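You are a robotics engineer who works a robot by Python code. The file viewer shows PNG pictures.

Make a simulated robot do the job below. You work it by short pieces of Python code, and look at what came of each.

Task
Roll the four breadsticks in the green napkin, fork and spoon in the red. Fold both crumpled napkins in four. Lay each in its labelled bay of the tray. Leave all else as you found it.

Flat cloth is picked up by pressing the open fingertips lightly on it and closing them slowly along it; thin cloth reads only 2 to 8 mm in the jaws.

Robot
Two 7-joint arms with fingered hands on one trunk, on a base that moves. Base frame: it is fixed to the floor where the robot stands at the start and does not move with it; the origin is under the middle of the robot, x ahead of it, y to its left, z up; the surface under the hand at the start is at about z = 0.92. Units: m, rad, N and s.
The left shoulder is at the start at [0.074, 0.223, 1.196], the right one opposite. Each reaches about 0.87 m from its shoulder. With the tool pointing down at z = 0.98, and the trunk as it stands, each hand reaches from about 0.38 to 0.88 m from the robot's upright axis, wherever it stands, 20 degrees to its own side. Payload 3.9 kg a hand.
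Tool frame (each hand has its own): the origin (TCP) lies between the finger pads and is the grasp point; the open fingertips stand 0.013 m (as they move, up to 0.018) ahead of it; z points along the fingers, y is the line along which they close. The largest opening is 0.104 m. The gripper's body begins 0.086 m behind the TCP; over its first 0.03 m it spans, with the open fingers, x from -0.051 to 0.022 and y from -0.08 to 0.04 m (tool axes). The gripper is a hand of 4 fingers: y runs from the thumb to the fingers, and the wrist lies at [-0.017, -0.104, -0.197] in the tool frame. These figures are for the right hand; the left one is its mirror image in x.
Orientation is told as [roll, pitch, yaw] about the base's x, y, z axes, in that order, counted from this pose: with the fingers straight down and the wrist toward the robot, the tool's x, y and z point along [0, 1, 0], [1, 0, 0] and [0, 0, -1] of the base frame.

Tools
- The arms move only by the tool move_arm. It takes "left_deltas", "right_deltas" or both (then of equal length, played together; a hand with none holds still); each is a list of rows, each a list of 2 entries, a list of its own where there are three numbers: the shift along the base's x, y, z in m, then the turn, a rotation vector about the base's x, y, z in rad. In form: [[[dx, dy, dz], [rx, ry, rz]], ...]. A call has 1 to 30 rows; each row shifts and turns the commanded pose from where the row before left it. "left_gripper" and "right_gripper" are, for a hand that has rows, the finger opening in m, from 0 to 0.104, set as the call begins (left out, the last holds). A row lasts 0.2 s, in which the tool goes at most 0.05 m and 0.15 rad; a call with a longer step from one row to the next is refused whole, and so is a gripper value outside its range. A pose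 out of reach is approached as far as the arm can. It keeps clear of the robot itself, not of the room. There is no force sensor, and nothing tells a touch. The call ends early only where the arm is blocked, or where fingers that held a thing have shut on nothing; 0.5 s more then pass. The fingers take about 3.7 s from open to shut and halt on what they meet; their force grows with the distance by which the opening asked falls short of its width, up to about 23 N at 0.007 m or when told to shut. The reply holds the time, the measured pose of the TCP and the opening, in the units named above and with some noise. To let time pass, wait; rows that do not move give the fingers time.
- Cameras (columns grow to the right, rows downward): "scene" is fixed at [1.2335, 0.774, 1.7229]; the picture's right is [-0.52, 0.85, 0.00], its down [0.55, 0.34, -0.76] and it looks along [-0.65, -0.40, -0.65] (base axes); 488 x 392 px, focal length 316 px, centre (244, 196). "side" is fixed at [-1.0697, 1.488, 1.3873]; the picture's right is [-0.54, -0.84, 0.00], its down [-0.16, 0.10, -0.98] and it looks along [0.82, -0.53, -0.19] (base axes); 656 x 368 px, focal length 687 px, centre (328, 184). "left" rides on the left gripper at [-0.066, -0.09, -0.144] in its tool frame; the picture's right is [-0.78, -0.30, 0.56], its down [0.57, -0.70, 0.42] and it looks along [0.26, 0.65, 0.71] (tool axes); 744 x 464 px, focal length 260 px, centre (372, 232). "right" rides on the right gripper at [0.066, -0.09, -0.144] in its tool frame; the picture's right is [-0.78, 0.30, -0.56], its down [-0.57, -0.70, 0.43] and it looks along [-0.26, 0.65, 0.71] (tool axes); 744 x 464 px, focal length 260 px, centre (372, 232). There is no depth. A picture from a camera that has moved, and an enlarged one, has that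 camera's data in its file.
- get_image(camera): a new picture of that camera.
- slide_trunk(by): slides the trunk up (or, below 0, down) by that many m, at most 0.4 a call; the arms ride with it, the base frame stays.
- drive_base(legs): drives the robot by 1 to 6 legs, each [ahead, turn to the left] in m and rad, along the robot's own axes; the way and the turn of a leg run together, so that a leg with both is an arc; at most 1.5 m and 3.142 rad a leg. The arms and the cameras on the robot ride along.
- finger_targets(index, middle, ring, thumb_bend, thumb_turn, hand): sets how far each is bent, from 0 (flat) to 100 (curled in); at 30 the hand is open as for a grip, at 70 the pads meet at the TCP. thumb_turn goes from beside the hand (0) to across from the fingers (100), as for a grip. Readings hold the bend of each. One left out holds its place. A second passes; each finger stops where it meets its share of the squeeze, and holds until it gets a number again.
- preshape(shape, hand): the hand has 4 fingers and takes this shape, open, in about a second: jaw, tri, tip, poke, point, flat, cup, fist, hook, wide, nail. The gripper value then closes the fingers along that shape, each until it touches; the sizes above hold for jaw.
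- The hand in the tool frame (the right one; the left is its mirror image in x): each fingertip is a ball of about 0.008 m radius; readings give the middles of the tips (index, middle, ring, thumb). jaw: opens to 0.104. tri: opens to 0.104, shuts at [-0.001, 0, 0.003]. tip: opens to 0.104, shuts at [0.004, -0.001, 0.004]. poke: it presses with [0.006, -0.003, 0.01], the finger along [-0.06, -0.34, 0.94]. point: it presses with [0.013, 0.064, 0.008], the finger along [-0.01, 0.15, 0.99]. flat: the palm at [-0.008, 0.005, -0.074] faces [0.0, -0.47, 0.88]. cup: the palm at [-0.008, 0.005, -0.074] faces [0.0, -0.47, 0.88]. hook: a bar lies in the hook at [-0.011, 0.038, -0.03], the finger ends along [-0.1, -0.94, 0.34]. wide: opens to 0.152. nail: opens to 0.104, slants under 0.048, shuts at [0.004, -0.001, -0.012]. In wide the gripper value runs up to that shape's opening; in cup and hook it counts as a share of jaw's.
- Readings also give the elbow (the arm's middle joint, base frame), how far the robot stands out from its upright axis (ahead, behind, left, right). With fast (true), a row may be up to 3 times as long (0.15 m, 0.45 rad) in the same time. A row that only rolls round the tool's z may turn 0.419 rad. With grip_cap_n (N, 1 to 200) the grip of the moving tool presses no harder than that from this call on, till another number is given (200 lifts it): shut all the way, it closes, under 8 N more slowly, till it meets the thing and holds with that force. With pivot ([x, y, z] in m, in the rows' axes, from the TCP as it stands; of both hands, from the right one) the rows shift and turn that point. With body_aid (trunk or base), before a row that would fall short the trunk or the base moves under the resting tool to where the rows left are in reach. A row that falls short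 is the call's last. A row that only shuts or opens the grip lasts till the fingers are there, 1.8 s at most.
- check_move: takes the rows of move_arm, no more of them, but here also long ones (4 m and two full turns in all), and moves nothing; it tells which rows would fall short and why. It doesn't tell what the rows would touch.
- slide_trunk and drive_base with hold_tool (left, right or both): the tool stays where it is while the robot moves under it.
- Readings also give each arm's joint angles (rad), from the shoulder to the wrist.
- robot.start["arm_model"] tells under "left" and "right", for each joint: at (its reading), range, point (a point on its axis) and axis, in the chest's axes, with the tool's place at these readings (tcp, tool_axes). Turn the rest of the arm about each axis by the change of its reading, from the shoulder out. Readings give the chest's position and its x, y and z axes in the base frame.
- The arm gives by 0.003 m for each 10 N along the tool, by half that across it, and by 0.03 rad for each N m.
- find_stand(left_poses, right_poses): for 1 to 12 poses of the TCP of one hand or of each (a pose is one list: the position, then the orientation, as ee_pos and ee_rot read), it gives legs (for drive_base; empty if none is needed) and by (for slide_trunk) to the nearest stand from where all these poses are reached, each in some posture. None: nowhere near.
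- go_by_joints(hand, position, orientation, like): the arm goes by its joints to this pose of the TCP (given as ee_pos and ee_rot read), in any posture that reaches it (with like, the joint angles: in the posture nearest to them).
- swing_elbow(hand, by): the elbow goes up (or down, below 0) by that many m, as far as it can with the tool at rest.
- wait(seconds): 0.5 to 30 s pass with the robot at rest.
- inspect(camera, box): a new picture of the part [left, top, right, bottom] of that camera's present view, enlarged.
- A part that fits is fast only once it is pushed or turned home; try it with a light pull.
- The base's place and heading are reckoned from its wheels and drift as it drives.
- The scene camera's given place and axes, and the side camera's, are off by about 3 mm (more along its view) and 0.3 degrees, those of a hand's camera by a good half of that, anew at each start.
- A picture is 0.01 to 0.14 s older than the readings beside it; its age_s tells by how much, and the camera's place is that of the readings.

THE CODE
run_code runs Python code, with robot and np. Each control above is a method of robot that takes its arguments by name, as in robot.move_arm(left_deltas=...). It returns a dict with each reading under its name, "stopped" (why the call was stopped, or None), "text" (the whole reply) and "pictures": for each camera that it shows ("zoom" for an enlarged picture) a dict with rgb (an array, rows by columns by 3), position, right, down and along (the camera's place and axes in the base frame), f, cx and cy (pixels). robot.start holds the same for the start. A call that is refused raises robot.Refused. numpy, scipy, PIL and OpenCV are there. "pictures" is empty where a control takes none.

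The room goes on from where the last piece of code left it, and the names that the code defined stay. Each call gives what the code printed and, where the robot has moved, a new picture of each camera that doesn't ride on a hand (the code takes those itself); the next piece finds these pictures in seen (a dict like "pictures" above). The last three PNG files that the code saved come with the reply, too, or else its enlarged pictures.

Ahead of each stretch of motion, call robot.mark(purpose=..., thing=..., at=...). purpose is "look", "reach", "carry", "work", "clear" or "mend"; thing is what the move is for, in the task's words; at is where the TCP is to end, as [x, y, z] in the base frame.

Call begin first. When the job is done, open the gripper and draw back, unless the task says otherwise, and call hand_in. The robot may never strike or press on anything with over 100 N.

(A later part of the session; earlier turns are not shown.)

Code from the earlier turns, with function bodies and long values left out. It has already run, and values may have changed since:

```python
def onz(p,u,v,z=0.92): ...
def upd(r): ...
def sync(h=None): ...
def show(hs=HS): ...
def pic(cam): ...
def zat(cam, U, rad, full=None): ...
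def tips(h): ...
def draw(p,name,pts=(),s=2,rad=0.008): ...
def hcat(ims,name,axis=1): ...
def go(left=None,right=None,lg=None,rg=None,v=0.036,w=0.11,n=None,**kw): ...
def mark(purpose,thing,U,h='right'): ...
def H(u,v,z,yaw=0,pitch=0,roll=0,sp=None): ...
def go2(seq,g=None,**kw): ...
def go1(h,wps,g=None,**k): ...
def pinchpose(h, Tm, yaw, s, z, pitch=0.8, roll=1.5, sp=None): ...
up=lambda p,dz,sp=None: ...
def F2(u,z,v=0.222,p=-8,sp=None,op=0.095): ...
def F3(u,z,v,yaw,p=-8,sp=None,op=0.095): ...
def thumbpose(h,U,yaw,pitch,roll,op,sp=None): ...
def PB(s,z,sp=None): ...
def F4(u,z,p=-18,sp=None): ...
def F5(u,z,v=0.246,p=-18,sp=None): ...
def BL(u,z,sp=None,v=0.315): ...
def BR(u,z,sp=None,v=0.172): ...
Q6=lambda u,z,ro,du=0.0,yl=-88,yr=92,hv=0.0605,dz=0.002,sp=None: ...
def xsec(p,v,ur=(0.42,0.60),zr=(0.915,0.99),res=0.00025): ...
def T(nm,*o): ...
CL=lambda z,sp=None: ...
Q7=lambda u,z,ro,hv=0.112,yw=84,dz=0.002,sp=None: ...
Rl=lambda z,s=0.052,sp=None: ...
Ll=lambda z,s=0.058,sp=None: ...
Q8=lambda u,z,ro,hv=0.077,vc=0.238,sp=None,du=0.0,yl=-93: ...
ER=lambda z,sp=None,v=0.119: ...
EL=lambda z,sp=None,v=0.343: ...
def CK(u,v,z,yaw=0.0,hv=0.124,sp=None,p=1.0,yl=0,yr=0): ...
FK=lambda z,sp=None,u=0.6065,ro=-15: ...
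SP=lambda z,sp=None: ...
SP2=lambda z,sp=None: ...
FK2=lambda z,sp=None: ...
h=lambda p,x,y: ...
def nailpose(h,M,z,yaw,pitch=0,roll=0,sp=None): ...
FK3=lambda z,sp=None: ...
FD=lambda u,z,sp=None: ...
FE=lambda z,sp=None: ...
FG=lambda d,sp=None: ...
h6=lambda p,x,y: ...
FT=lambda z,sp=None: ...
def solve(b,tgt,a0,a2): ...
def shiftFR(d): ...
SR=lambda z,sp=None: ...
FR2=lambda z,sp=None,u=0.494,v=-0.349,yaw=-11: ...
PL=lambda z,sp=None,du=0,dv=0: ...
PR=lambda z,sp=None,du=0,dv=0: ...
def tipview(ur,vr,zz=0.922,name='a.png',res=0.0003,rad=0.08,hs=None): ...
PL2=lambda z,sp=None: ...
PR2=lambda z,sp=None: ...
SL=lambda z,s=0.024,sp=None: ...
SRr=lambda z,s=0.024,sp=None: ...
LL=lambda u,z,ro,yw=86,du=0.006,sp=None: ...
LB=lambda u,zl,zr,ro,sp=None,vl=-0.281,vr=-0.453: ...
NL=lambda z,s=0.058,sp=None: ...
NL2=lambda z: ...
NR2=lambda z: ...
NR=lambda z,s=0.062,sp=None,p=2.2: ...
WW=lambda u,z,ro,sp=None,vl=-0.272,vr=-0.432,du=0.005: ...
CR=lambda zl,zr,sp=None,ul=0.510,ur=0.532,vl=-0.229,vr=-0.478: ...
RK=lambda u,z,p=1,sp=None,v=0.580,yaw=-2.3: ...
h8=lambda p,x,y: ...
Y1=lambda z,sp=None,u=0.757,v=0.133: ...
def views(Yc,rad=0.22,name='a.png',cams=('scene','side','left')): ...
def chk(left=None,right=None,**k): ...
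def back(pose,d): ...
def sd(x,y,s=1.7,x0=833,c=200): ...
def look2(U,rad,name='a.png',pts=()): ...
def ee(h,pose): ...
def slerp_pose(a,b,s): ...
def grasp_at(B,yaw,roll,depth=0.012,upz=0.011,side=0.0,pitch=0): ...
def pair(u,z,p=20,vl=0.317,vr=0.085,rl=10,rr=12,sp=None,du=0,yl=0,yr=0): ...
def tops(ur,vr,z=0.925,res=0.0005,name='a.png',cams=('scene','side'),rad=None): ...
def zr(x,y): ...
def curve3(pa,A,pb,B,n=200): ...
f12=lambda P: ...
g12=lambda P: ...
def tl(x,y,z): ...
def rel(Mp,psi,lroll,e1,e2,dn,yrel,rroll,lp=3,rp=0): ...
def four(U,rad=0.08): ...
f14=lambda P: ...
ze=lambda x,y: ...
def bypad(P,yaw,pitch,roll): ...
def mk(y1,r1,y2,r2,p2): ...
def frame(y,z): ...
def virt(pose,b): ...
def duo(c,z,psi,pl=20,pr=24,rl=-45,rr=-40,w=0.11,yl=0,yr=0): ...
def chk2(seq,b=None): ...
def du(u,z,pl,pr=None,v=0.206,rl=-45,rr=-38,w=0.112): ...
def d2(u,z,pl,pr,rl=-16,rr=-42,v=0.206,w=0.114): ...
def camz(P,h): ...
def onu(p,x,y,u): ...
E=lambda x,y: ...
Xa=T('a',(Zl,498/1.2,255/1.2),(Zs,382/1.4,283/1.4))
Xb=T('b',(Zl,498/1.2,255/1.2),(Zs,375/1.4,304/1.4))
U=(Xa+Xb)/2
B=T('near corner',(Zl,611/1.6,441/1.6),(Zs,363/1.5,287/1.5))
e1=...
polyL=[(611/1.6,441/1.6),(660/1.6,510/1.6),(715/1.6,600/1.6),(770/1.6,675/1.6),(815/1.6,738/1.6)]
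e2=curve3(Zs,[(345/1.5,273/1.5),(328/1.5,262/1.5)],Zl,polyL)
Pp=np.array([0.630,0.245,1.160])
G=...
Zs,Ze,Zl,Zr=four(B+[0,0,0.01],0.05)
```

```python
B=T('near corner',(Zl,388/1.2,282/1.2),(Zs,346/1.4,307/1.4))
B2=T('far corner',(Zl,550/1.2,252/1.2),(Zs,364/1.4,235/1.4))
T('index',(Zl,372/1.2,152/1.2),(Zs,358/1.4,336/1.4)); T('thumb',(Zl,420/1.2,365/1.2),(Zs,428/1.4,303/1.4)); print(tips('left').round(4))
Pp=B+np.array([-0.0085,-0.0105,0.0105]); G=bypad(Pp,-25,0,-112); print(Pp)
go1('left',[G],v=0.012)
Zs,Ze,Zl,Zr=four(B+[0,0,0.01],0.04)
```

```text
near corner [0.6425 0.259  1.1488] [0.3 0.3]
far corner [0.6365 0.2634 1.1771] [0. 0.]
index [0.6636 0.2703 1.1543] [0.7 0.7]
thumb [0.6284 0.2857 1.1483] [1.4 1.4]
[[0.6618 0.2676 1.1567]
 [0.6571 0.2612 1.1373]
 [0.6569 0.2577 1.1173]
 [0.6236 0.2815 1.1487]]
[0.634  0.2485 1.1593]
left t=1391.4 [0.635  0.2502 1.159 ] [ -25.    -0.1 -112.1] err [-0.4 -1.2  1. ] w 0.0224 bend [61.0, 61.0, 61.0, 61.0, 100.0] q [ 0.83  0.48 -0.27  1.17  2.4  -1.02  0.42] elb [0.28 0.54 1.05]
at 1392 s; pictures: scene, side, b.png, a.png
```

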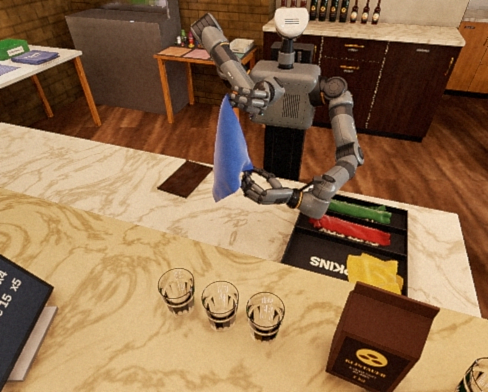

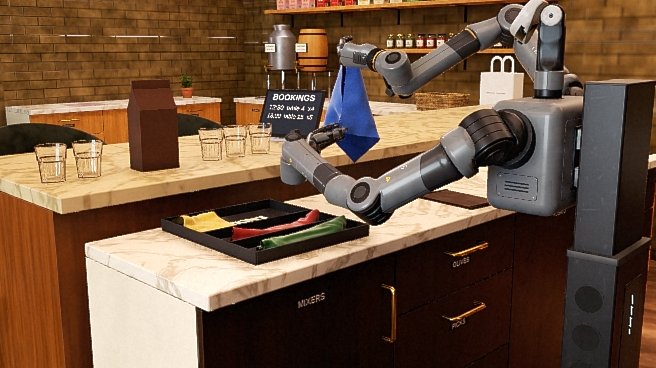

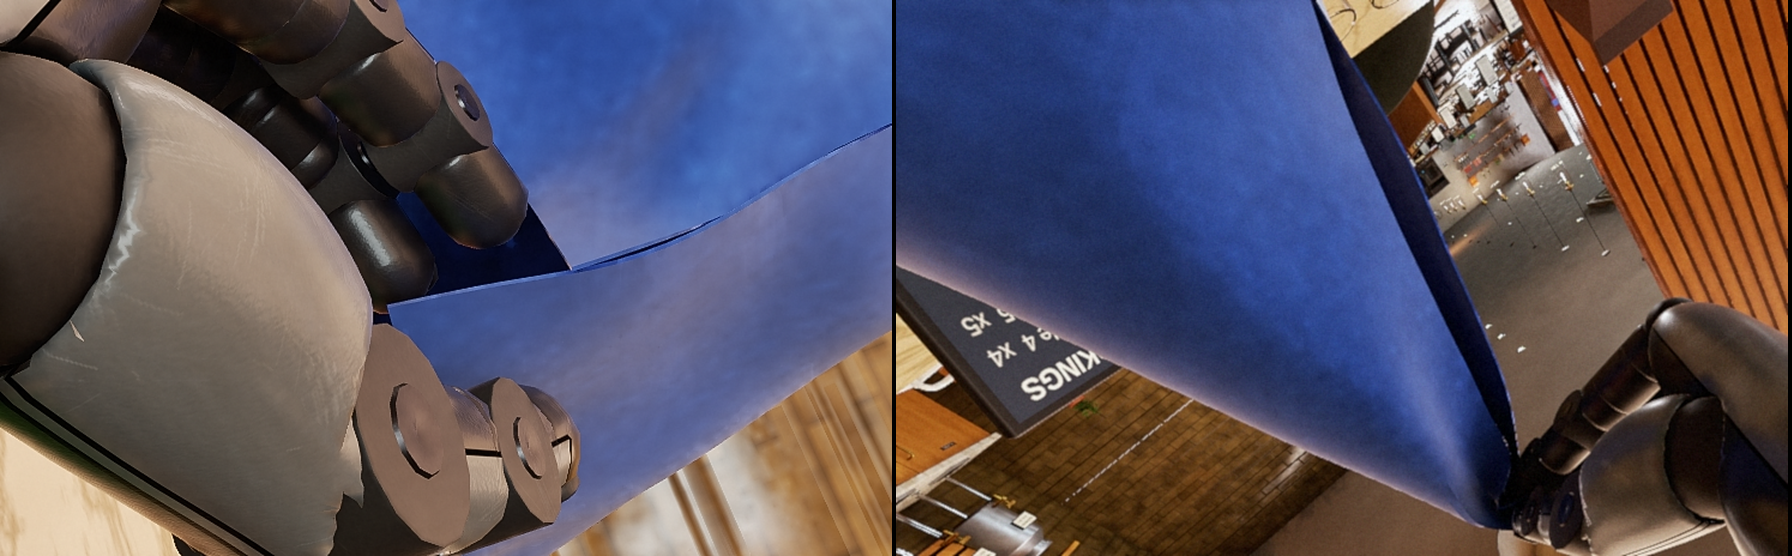

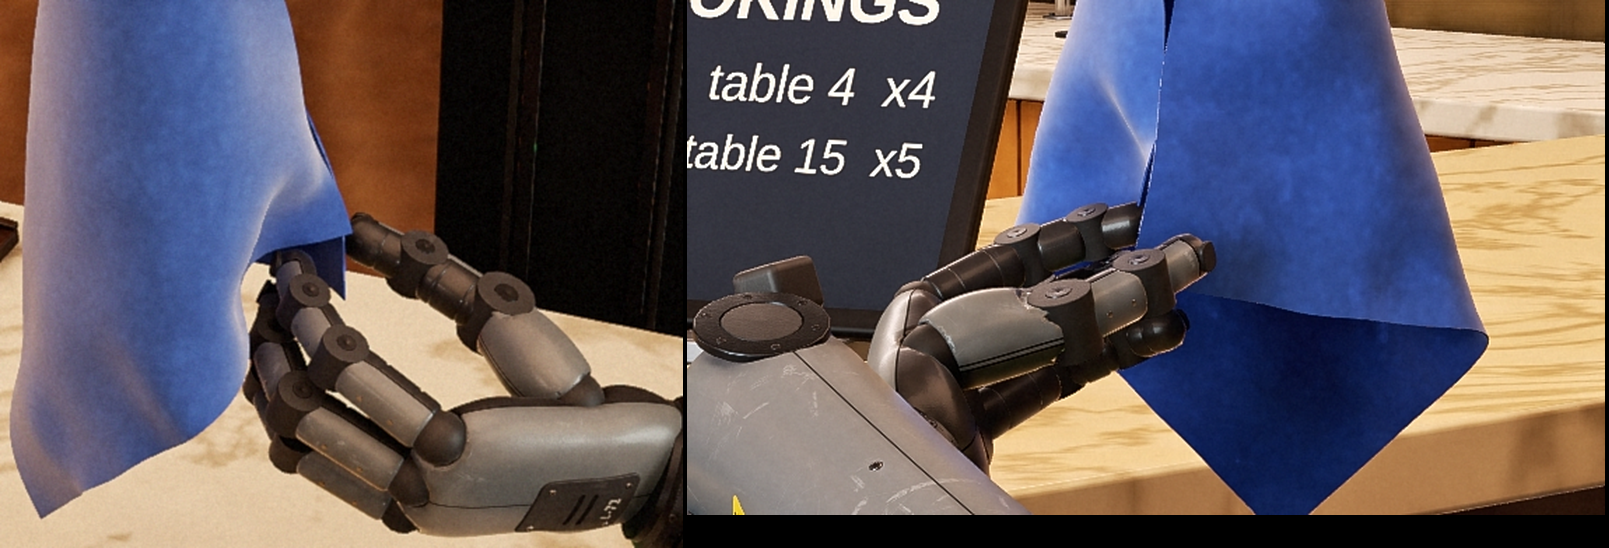

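```python
go1('left',[G],g=0.0,n=6,grip_cap_n=20)
wl=[H(0.632,0.275,1.175,-20,3,-100),H(0.62,0.31,1.215,-10,10,-70),H(0.595,0.322,1.25,-3,16,-42),H(0.565,0.322,1.265,0,20,-22)]
wr=[H(0.645,0.185,1.375,40,6,-92),H(0.63,0.145,1.35,25,14,-50),H(0.60,0.11,1.30,10,20,-10),H(0.565,0.092,1.265,0,20,20)]
print([round(float(np.linalg.norm(np.array(a[0])-np.array(b[0]))),3) for a,b in zip(wl,wr)])
print(chk2(list(zip(wl,wr))))
mark('work','blue napkin',(0.565,0.322,1.265),'left')
go2(list(zip(wl,wr))[:2],v=0.035,w=0.12)
Zs,Ze,Zl,Zr=four((0.62,0.22,1.2),0.2)
```

```text
left t=1394.6 [0.6351 0.2505 1.159 ] [ -25.    -0.1 -112.2] err [-0.3 -0.9  1. ] w 0.0 bend [70.0, 71.0, 72.0, 70.0, 100.0] q [ 0.83  0.48 -0.27  1.17  2.4  -1.02  0.42] elb [0.28 0.54 1.05]
[0.22, 0.213, 0.218, 0.23]
every row is in reach
left t=1397.3 [0.6191 0.3092 1.216 ] [-10.1   9.9 -70.2] err [-0.9 -0.8  1. ] w 0.0 bend [70.0, 71.0, 72.0, 70.0, 100.0] q [ 0.91  1.02 -0.46  1.69  1.98 -0.73  0.65] elb [0.24 0.65 1.14]
right t=1397.3 [0.6291 0.1459 1.3512] [ 25.   14.2 -49.8] err [-0.9  0.9  1.2] w 0.0 bend [71.0, 71.0, 72.0, 70.0, 100.0] q [ 2.34  0.93 -1.8   1.75  1.12 -1.37  0.74] elb [ 0.26 -0.08  1.44]
at 1398 s; pictures: scene, side, b.png, a.png
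```

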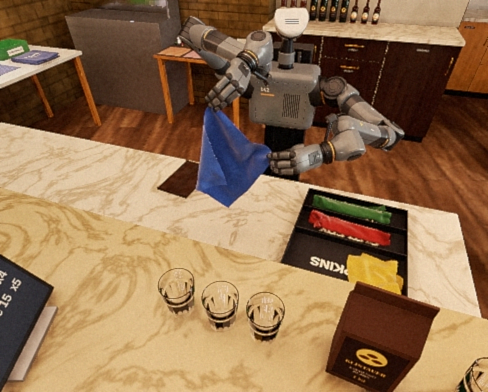

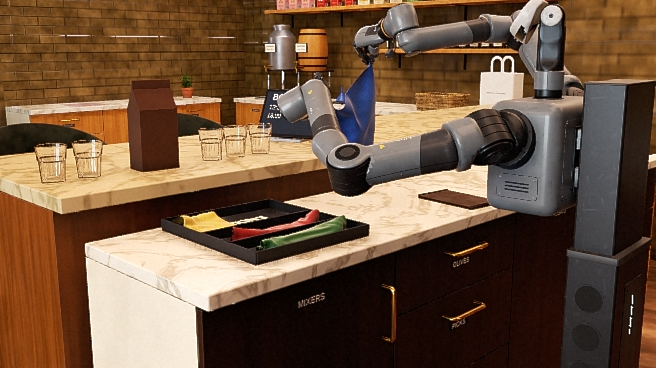

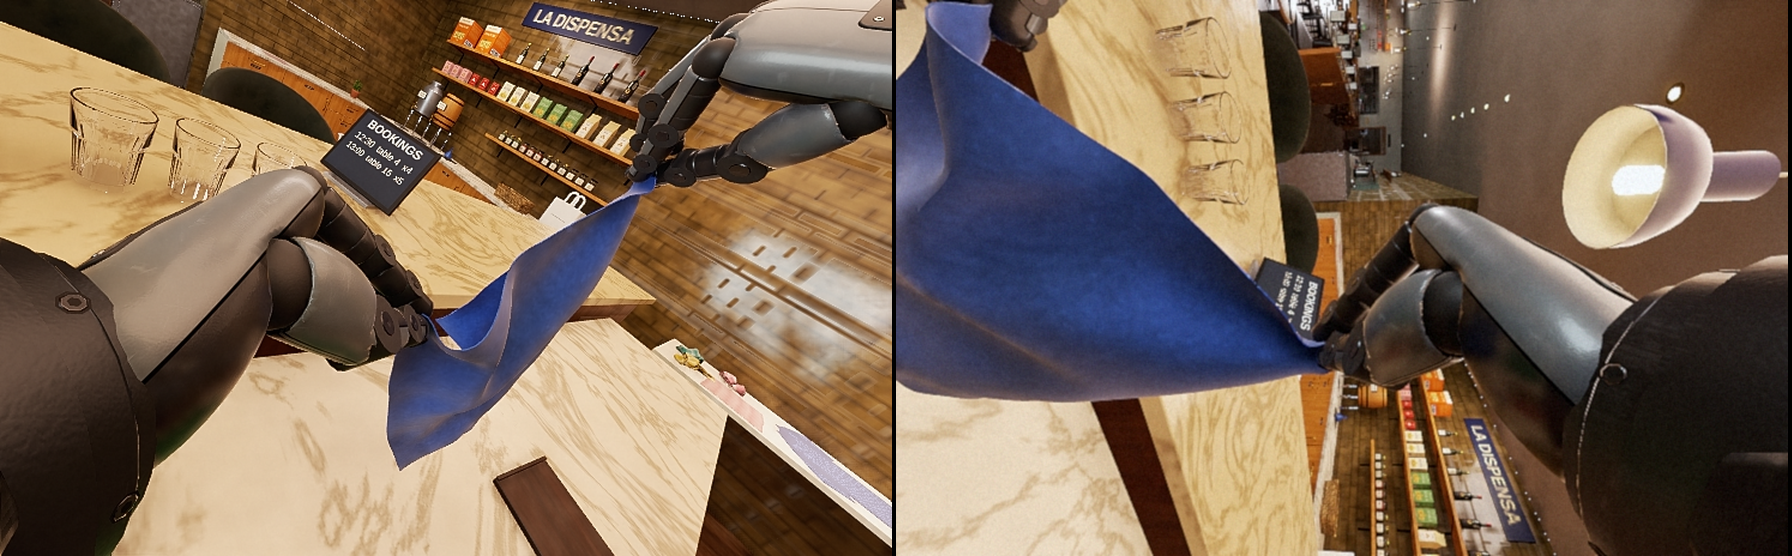

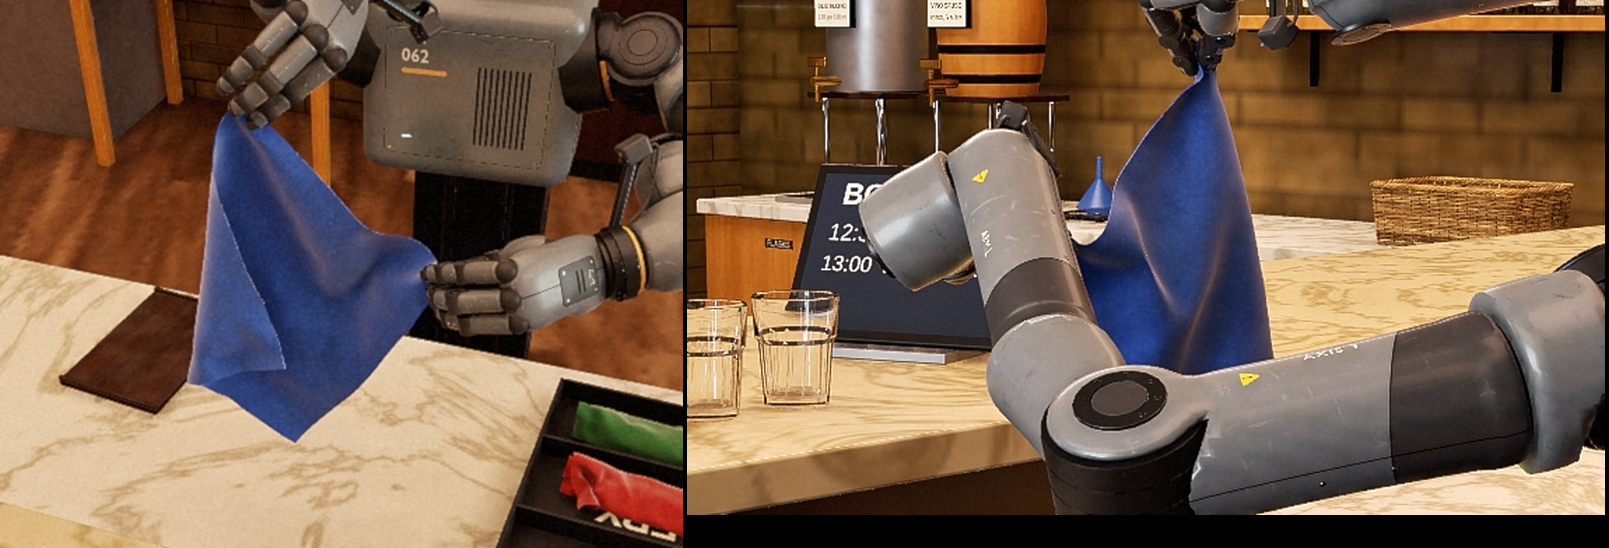

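```python
seq=[(wl[2],wr[2]),(H(0.555,0.324,1.25,0,20,-18),H(0.555,0.088,1.25,0,20,18))]
go2(seq,v=0.035,w=0.12)
r=robot.wait(seconds=0.6); upd(r)
Zs,Ze,Zl,Zr=four((0.56,0.206,1.12),0.2)
```

```text
left t=1403.2 [0.5538 0.3229 1.2508] [  0.   20.1 -17.6] err [-1.2 -1.1  0.8] w 0.0 bend [70.0, 71.0, 72.0, 70.0, 100.0] q [ 1.3   1.33 -0.79  2.21  1.08 -1.16  1.32] elb [0.21 0.67 1.26]
right t=1403.2 [0.5543 0.0872 1.2506] [ 0.1 20.  18.1] err [-0.7 -0.8  0.6] w 0.0 bend [71.0, 71.0, 72.0, 70.0, 100.0] q [ 2.04  1.67 -1.65  2.33  1.18 -0.87  1.46] elb [ 0.16 -0.25  1.34]
at 1404 s; pictures: scene, side, b.png, a.png
```

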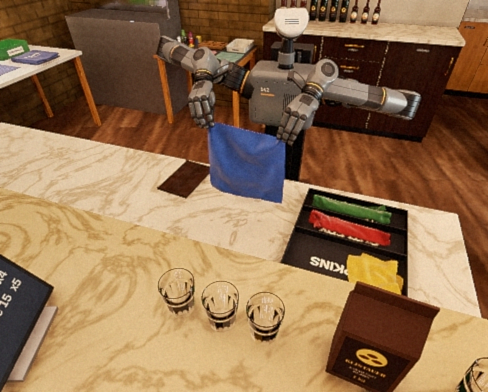

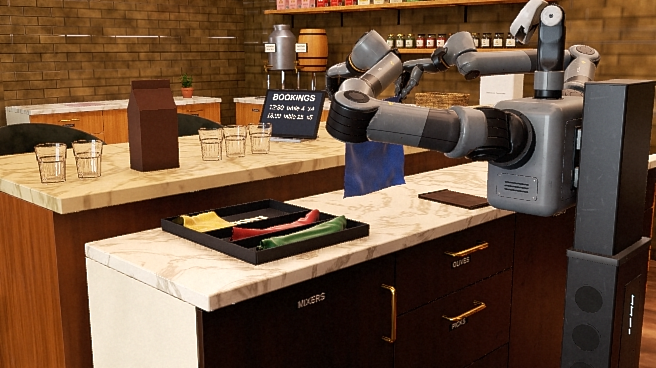

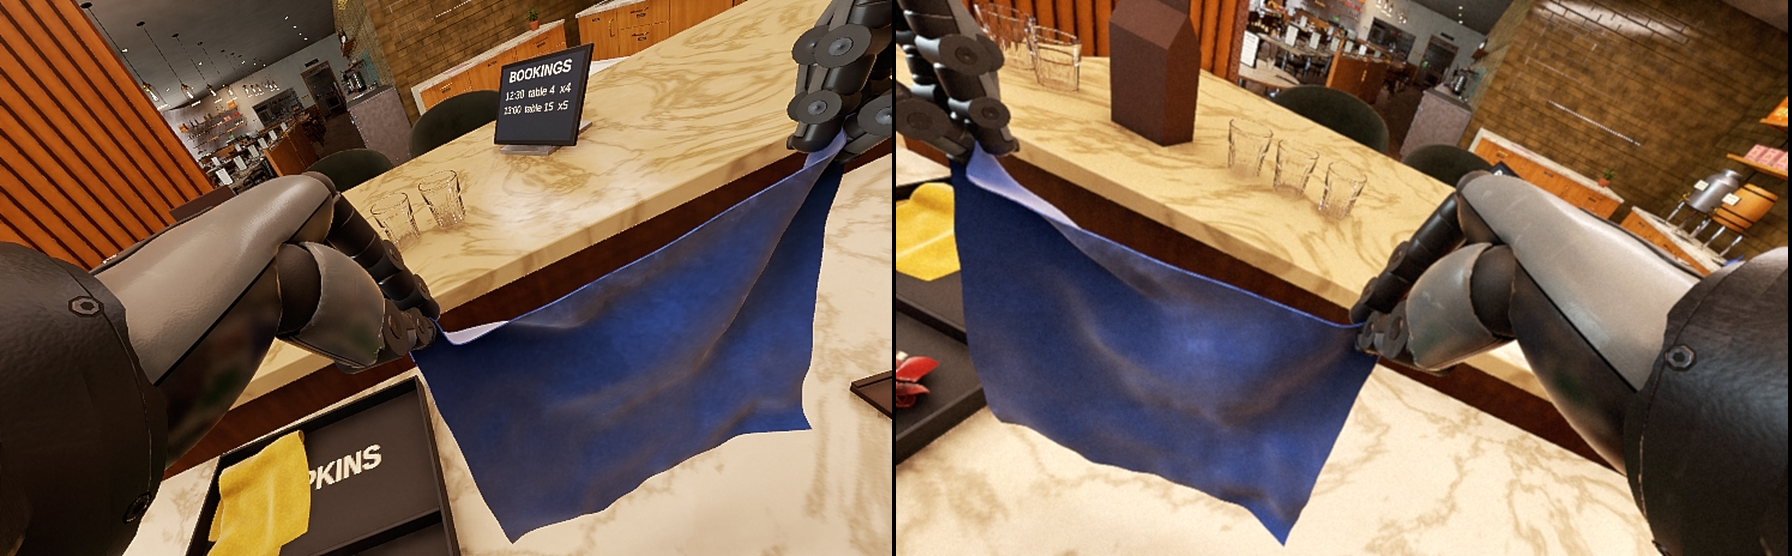

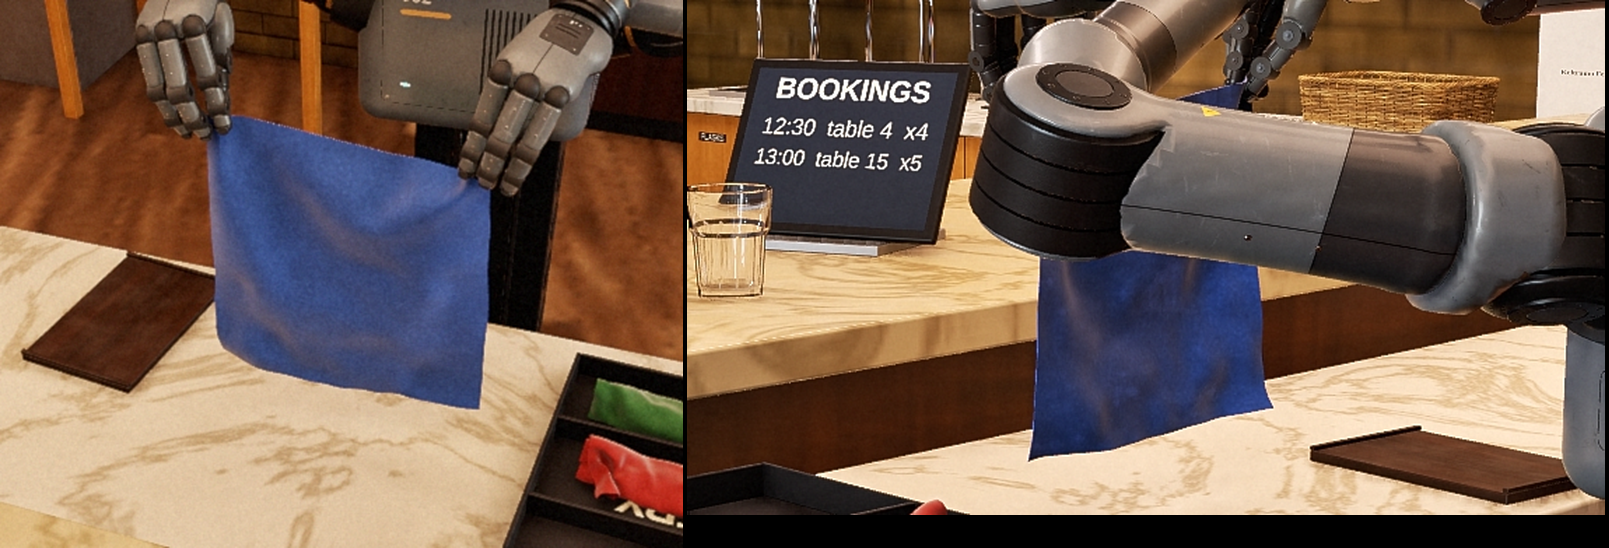

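```python
T('bottom left',(Zs,480/1.4,408/1.4),(Ze,*ze(1029,461)),(Zl,513/1.2,543/1.2))
T('bottom right',(Ze,*ze(1274,407)),(Zl,811/1.2,429/1.2),(Zr,*zr(1284,545)))
def pb(u,z,p=20,rl=-14,rr=14,vl=0.326,vr=0.086,du=0): return (H(u+du,vl,z,0,p,rl),H(u,vr,z,0,p,rr))
seqA=[pb(0.53,1.225),pb(0.517,1.205),pb(0.54,1.172),pb(0.605,1.115),pb(0.675,1.062),pb(0.70,1.04,24)]
seqB=[pb(0.645,1.048,24),pb(0.595,1.02,28),pb(0.565,0.982,33),pb(0.548,0.952,36,-10,10)]
print(chk2(seqA+seqB))
```

```text
bottom left [0.5469 0.3417 0.9824] [2.2 5.1 4. ]
bottom right [0.5387 0.0699 0.987 ] [2.  2.8 4.6]
every row is in reach
at 1405 s; pictures: scene, side
```

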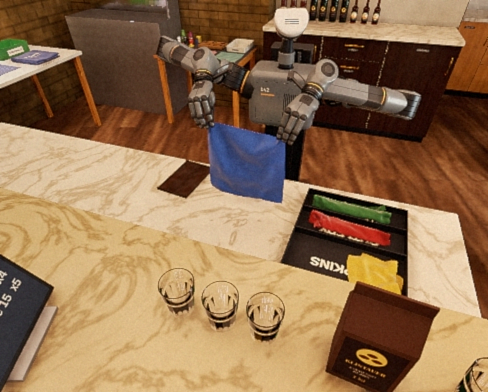

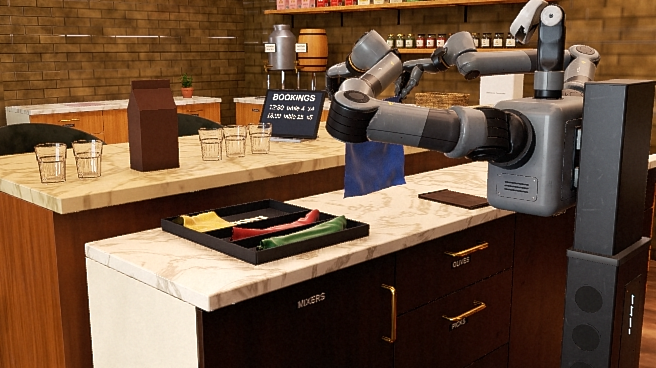

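```python
seqA=[pb(0.535,1.222),pb(0.525,1.203),pb(0.548,1.172),pb(0.612,1.115),pb(0.682,1.062),pb(0.708,1.04,24)]
mark('work','blue napkin',(0.708,0.326,1.04),'left')
go2(seqA,v=0.03)
Ze=zat('side',np.array([0.6,0.2,0.97]),0.11); Zs=zat('scene',np.array([0.62,0.2,0.97]),0.2)
hcat([draw(Zs,None,[],1.5),draw(Ze,None,[],1.4)],'a.png')
```

```text
left t=1408.4 [0.7075 0.3254 1.0407] [ -0.3  23.9 -13.9] err [-0.5 -0.6  0.7] w 0.0 bend [70.0, 71.0, 72.0, 70.0, 100.0] q [ 1.08  0.93 -1.1   1.68  0.47 -0.76  1.34] elb [0.27 0.62 1.15]
right t=1408.4 [0.7079 0.0867 1.0402] [ 0.2 24.2 13.9] err [-0.1  0.7  0.2] w 0.0 bend [71.0, 71.0, 72.0, 70.0, 100.0] q [ 1.53  1.22 -1.78  1.8   0.32 -0.57  1.92] elb [ 0.28 -0.2   1.26]
at 1409 s; pictures: scene, side, a.png
```

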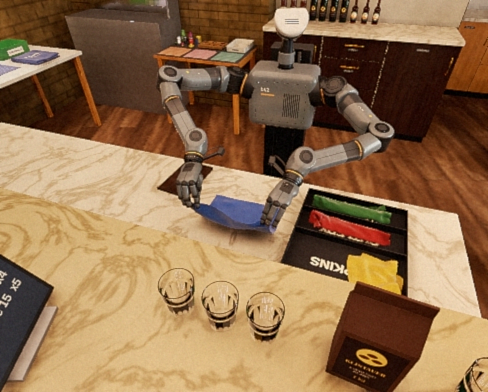

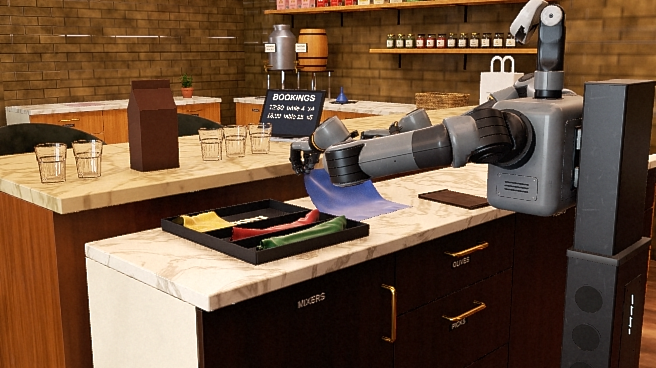

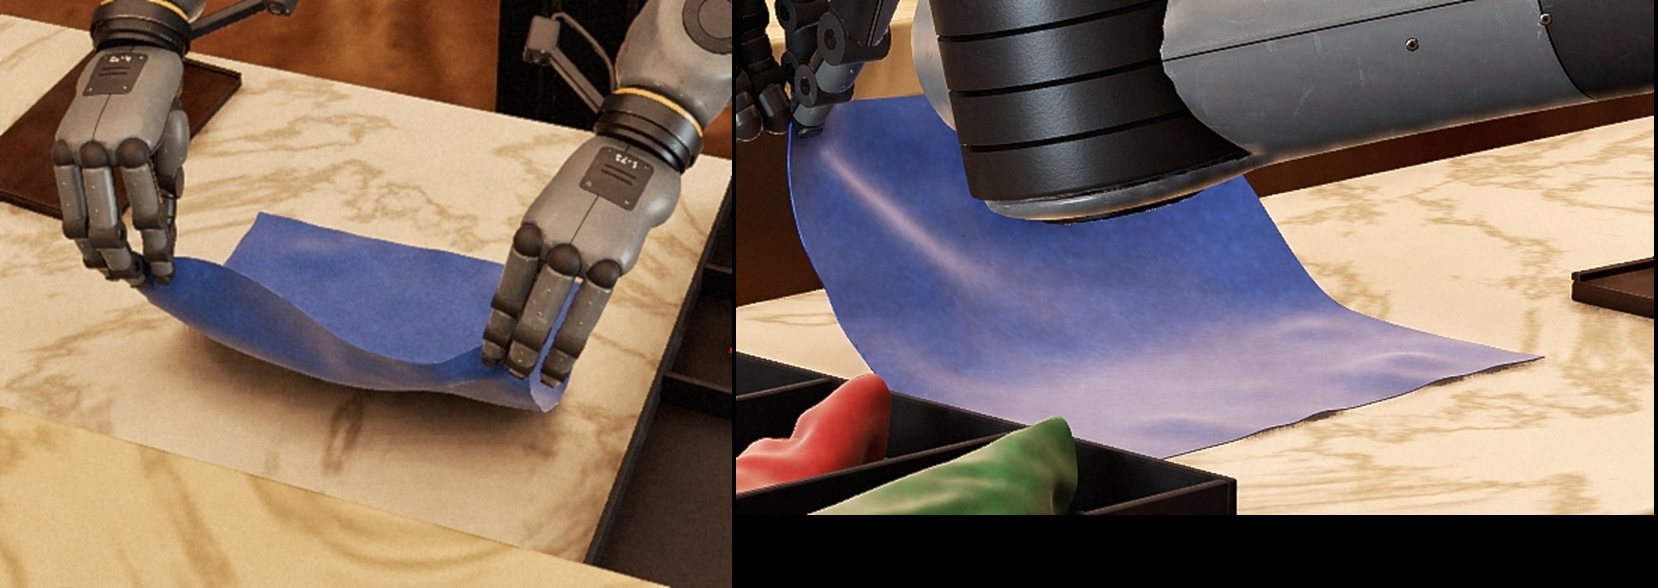

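```python
for nm,x,y in [('near right',259,211),('near mid',400,244),('near left-ish',500,264),('near left',587,282),('right edge',226,264)]:
    print(nm,onz(Zs,x/1.5,y/1.5,0.921).round(4))
for nm,x,y in [('near right',1544,357),('near',1340,409),('near',1165,458),('right edge lift',1340,304)]:
    print(nm,onz(Ze,(x-736)/1.4,y/1.4,0.921).round(4))
polyE=[((x-736)/1.4,y/1.4) for x,y in [(792,128),(788,190),(800,250),(830,315),(873,372)]]
print(curve3(Zs,[(533/1.5,395/1.5),(545/1.5,411/1.5),(562/1.5,400/1.5)],Ze,polyE).round(4))
print(show())
```

```text
near right [0.5102 0.0705 0.921 ]
near mid [0.5117 0.1864 0.921 ]
near left-ish [0.5092 0.2642 0.921 ]
near left [0.5076 0.3301 0.921 ]
right edge [0.5746 0.0712 0.921 ]
near right [0.5095 0.0734 0.921 ]
near [0.5102 0.2094 0.921 ]
near [0.506  0.3218 0.921 ]
right edge lift [0.6416 0.0544 0.921 ]
[[0.7039 0.3401 1.0011 0.    ]
 [0.6842 0.344  0.968  0.    ]
 [0.6772 0.3529 0.9741 0.    ]]
left t=1408.4 [0.7075 0.3254 1.0407] [ -0.3  23.9 -13.9] err [-0.5 -0.6  0.7] w 0.0 bend [70.0, 71.0, 72.0, 70.0, 100.0] q [ 1.08  0.93 -1.1   1.68  0.47 -0.76  1.34] elb [0.27 0.62 1.15]
right t=1408.4 [0.7079 0.0867 1.0402] [ 0.2 24.2 13.9] err [-0.1  0.7  0.2] w 0.0 bend [71.0, 71.0, 72.0, 70.0, 100.0] q [ 1.53  1.22 -1.78  1.8   0.32 -0.57  1.92] elb [ 0.28 -0.2   1.26]
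None
at 1409 s; pictures: none, as the robot has not moved
```

```python
seqB=[pb(0.655,1.04,24,vl=0.327,vr=0.085),pb(0.605,1.022,26,vl=0.327,vr=0.085),pb(0.565,0.992,28,-12,12,vl=0.327,vr=0.085),pb(0.542,0.964,30,-10,10,vl=0.327,vr=0.085)]
mark('work','blue napkin',(0.525,0.327,0.95),'left')
print(chk2(seqB))
go2(seqB,v=0.026)
Z=tops((0.47,0.70),(0.04,0.38))
Zs,Ze=Z['scene'],Z['side']
hcat([draw(pic('left'),None,[],1.2),draw(pic('right'),None,[],1.2)],'b.png')
```

```text
every row is in reach
left t=1411.0 [0.5413 0.3262 0.9646] [  0.1  29.9 -10.1] err [-0.7 -0.8  0.6] w 0.0 bend [70.0, 71.0, 72.0, 70.0, 100.0] q [ 0.63  1.13 -1.11  2.2  -0.18 -0.97  1.68] elb [0.18 0.68 1.1 ]
right t=1411.0 [0.5412 0.0854 0.9646] [-0.  29.9 10.1] err [-0.8  0.4  0.6] w 0.0 bend [71.0, 71.0, 72.0, 70.0, 100.0] q [ 1.27  1.41 -1.86  2.3  -0.27 -1.    2.21] elb [ 0.23 -0.25  1.23]
at 1411 s; pictures: scene, side, a.png, b.png
```

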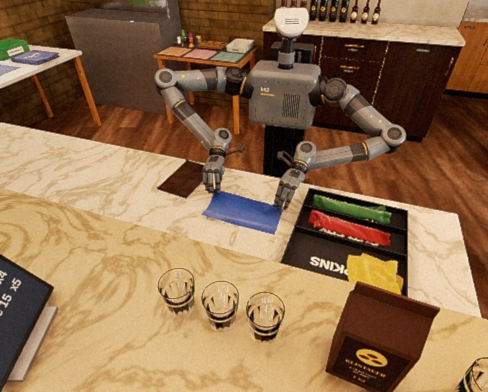

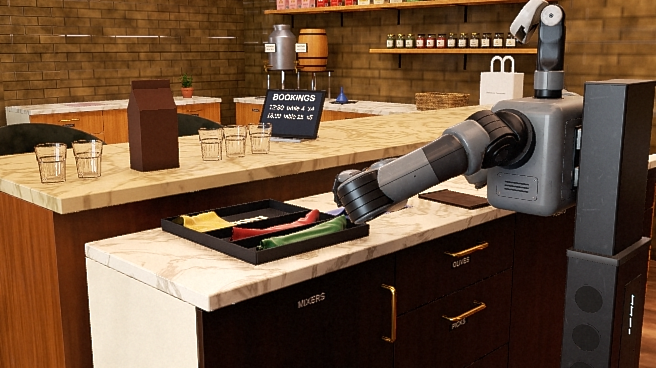

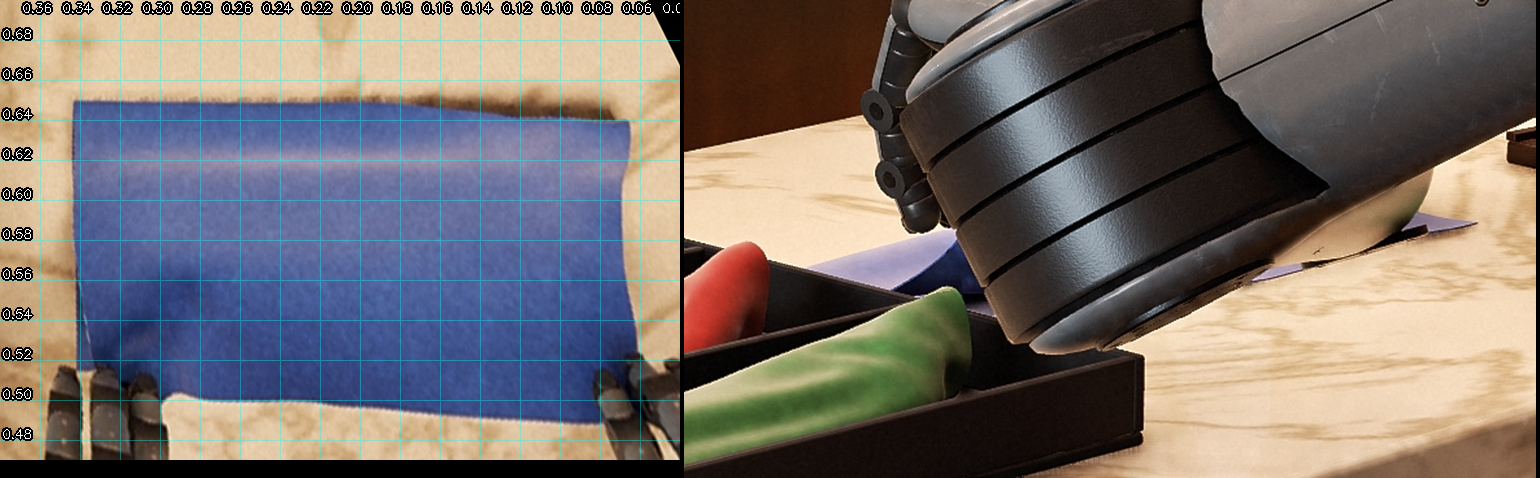

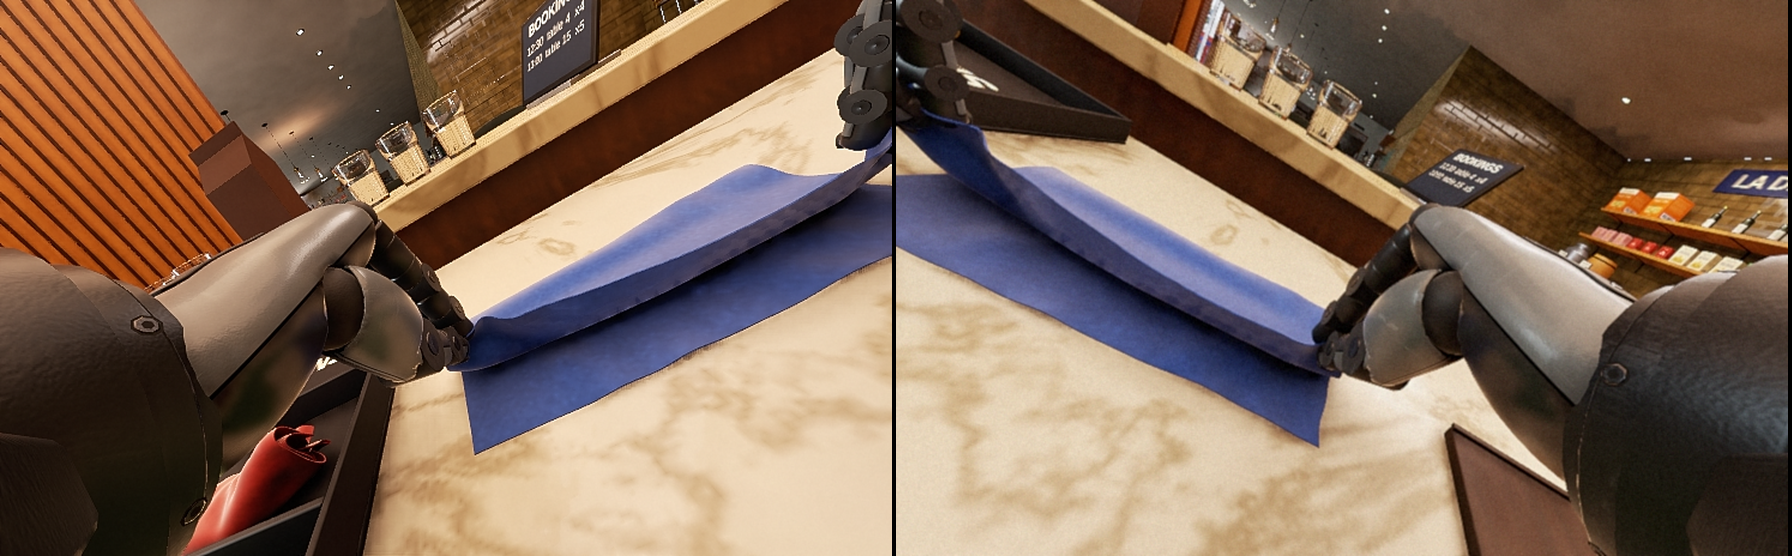

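```python
go2([pb(0.531,0.952,32,-8,8,vl=0.328,vr=0.084),pb(0.524,0.947,33,-7,7,vl=0.328,vr=0.084)],v=0.015)
print(tips('left').round(3)); print(tips('right').round(3))
mark('clear','blue napkin',(0.49,0.33,1.0),'left')
go2([pb(0.522,0.950,33,-7,7,vl=0.328,vr=0.084)],g=0.024,n=4)
go2([pb(0.50,0.955,32,-7,7,vl=0.33,vr=0.082),pb(0.49,0.985,26,-5,5,vl=0.335,vr=0.085),(H(0.52,0.42,1.08,-15,15,0),H(0.52,0.12,1.06,20,12,0))],v=0.03)
Z=tops((0.47,0.70),(0.04,0.38))
hcat([draw(pic('left'),None,[],1.2),draw(pic('right'),None,[],1.2)],'b.png')
```

```text
left t=1411.9 [0.523  0.327  0.9479] [ 0.2 33.  -7.2] err [-1.  -1.   0.9] w 0.0 bend [70.0, 71.0, 72.0, 70.0, 100.0] q [ 0.56  1.1  -1.14  2.21 -0.35 -1.04  1.7 ] elb [0.17 0.68 1.08]
right t=1411.9 [0.5237 0.0841 0.9477] [-0. 33.  7.] err [-0.3  0.1  0.7] w 0.0 bend [71.0, 71.0, 72.0, 70.0, 100.0] q [ 1.2   1.36 -1.88  2.31 -0.38 -1.15  2.21] elb [ 0.24 -0.24  1.21]
[[0.527 0.319 0.947]
 [0.526 0.338 0.944]
 [0.526 0.356 0.945]
 [0.519 0.327 0.942]]
[[0.526 0.092 0.947]
 [0.529 0.074 0.944]
 [0.526 0.056 0.944]
 [0.519 0.082 0.941]]
left t=1414.2 [0.5217 0.3274 0.9509] [ 0.2 32.9 -7.1] err [-0.3 -0.6  0.9] w 0.0249 bend [61.0, 61.0, 61.0, 60.0, 100.0] q [ 0.56  1.1  -1.14  2.22 -0.34 -1.05  1.7 ] elb [0.17 0.68 1.08]
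right t=1414.2 [0.5209 0.0836 0.9508] [-0.2 33.   7. ] err [-1.1 -0.4  0.8] w 0.0256 bend [61.0, 61.0, 61.0, 60.0, 100.0] q [ 1.2   1.37 -1.88  2.33 -0.37 -1.15  2.21] elb [ 0.24 -0.25  1.22]
left t=1418.9 [0.5188 0.4195 1.08  ] [-15.1  15.    0.2] err [-1.2 -0.5 -0. ] w 0.0249 bend [61.0, 61.0, 61.0, 60.0, 100.0] q [ 0.86  1.64 -0.83  2.39  0.91 -0.82  1.02] elb [0.12 0.72 1.24]
right t=1418.9 [0.5194 0.1205 1.0605] [20.1 12.1 -0.1] err [-0.6  0.5  0.5] w 0.0256 bend [61.0, 61.0, 61.0, 60.0, 100.0] q [ 0.48  0.52 -0.38  2.34  0.41 -1.66  0.56] elb [ 0.23 -0.12  0.99]
at 1419 s; pictures: scene, side, a.png, b.png
```

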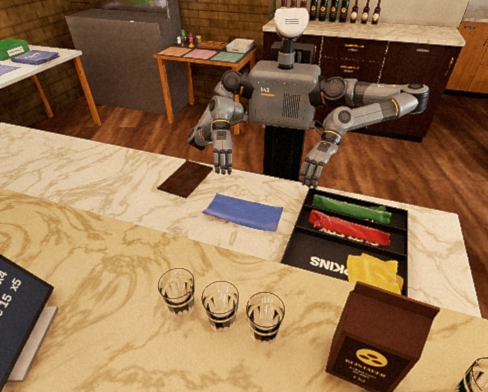

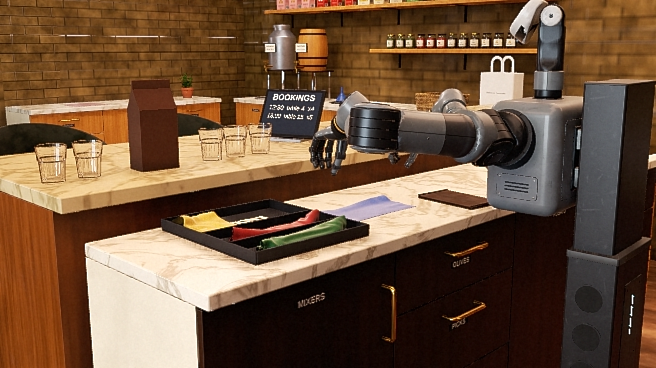

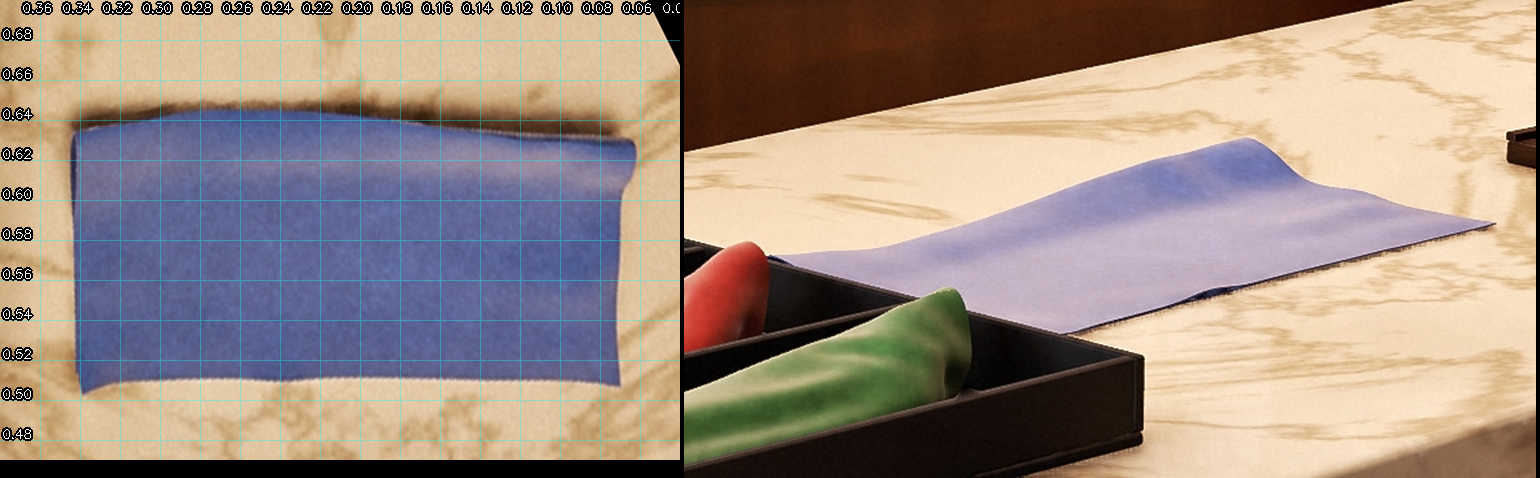

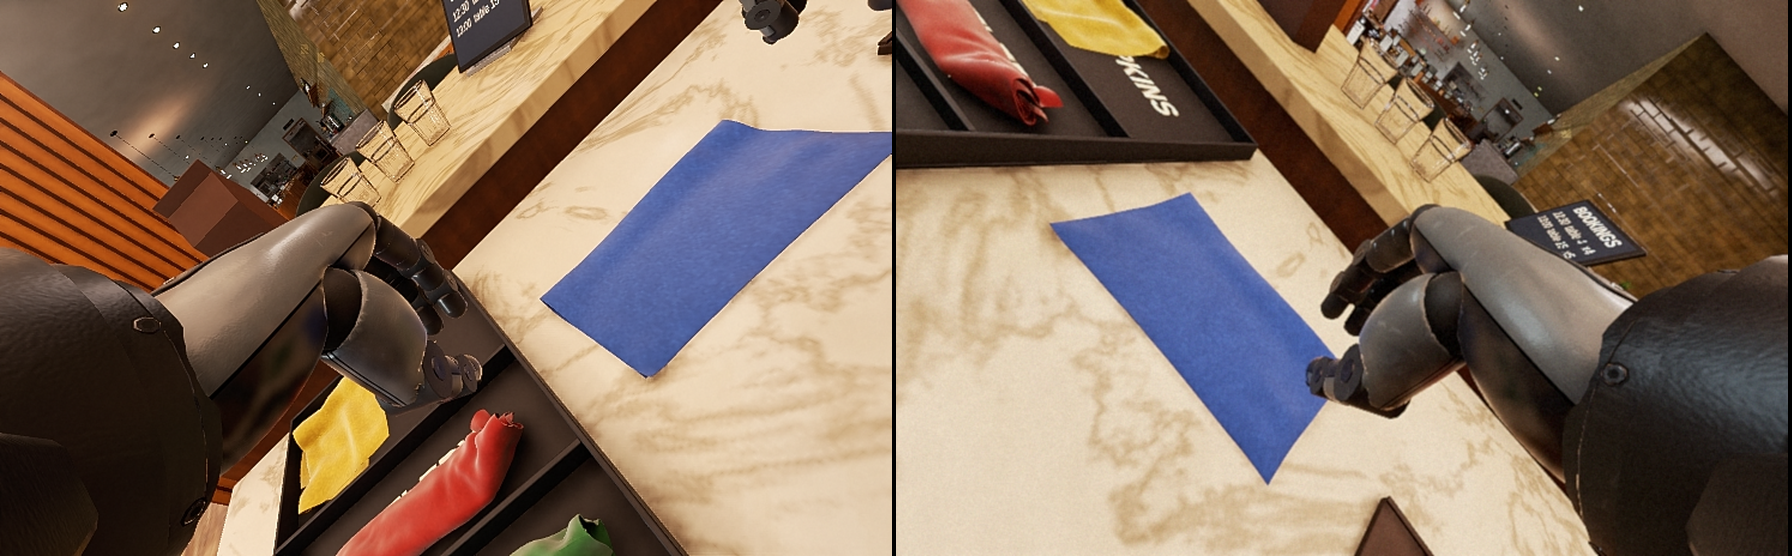

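```python
mark('reach','blue napkin',(0.578,0.30,0.933),'right')
r=robot.swing_elbow(hand='right',by=0.28); upd(r); sync(); show()
P=pinchpose('right',(0.577,0.271),90,0.060,0.930,pitch=2.0,roll=1.5)
w=[H(0.555,0.22,1.03,55,6,1),up(P,0.04),up(P,0.012),P,H(0.577,0.275,0.98,90,8,0),H(0.577,0.235,1.0,90,16,0),H(0.577,0.17,0.965,90,30,0),H(0.577,0.16,0.95,90,32,0),H(0.577,0.08,0.95,90,25,0)]
print(chk(left=[H(0.53,0.52,1.10,-25,15,0)]*1,right=w,v=0.048,w=0.145))
```

```text
left t=1421.0 [0.5188 0.4196 1.0799] [-15.1  15.    0.2] err [0. 0. 0.] w 0.0249 bend [61.0, 61.0, 61.0, 60.0, 100.0] q [ 0.86  1.64 -0.84  2.39  0.91 -0.82  1.02] elb [0.12 0.72 1.24]
right t=1421.0 [0.5189 0.1206 1.0604] [20.1 12.1 -0.1] err [0. 0. 0.] w 0.0256 bend [61.0, 61.0, 61.0, 60.0, 100.0] q [ 1.31  1.48 -1.33  2.44  0.77 -0.96  1.3 ] elb [ 0.22 -0.25  1.26]
every row is in reach
left fingertips at the last pose, as now bent (base frame): [[0.412, 0.612, 1.107], [0.416, 0.631, 1.107], [0.419, 0.651, 1.111], [0.375, 0.629, 1.097]]
right fingertips at the last pose, as now bent (base frame): [[0.514, 0.219, 0.959], [0.534, 0.224, 0.959], [0.554, 0.226, 0.962], [0.531, 0.185, 0.943]]
at 1421 s; pictures: scene, side
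```

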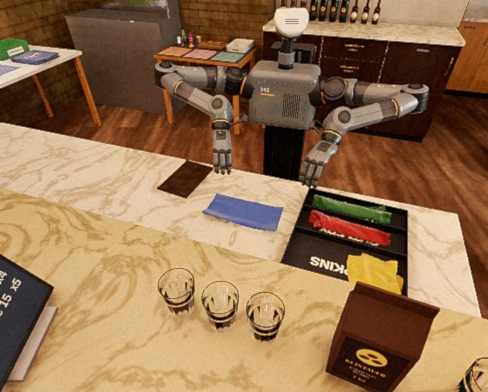

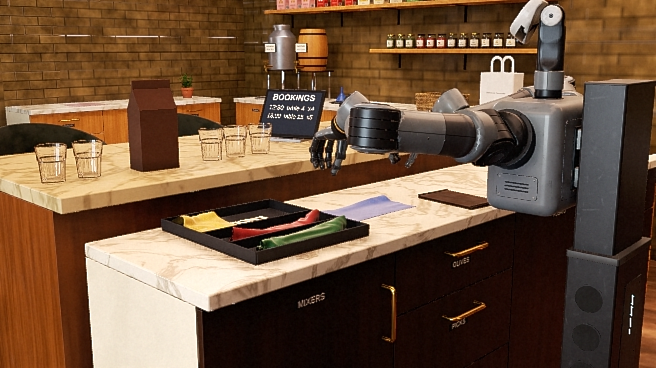

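```python
go(left=[H(0.54,0.50,1.12,-25,12,0)],right=[H(0.555,0.22,1.03,55,6,1),up(P,0.04),up(P,0.016)],rg=0.044,v=0.036)
print(tips('right').round(4))
Zs,Ze,Zl,Zr=four((0.577,0.31,0.935),0.06)
tipview(0.07,0.07,zz=0.923,name='c.png',hs=['right'])
```

```text
left t=1424.0 [0.5401 0.4994 1.1203] [-24.7  12.1  -0.4] err [ 0.1 -0.6  0.3] w 0.0249 bend [61.0, 61.0, 61.0, 60.0, 100.0] q [ 0.94  1.76 -0.76  2.14  1.63 -0.74  0.31] elb [0.1  0.71 1.27]
right t=1424.0 [0.5771 0.3009 0.9459] [89.7  1.8  1.6] err [ 0.1 -0.1 -0.1] w 0.0445 bend [53.0, 53.0, 53.0, 52.0, 100.0] q [ 1.39  0.62 -1.28  1.39  1.91 -0.94 -0.62] elb [ 0.36 -0.06  1.19]
[[0.5663 0.3312 0.9427]
 [0.5877 0.3308 0.9428]
 [0.6092 0.3298 0.9453]
 [0.5772 0.2701 0.9415]]
at 1424 s; pictures: scene, side, b.png, a.png, c.png
```

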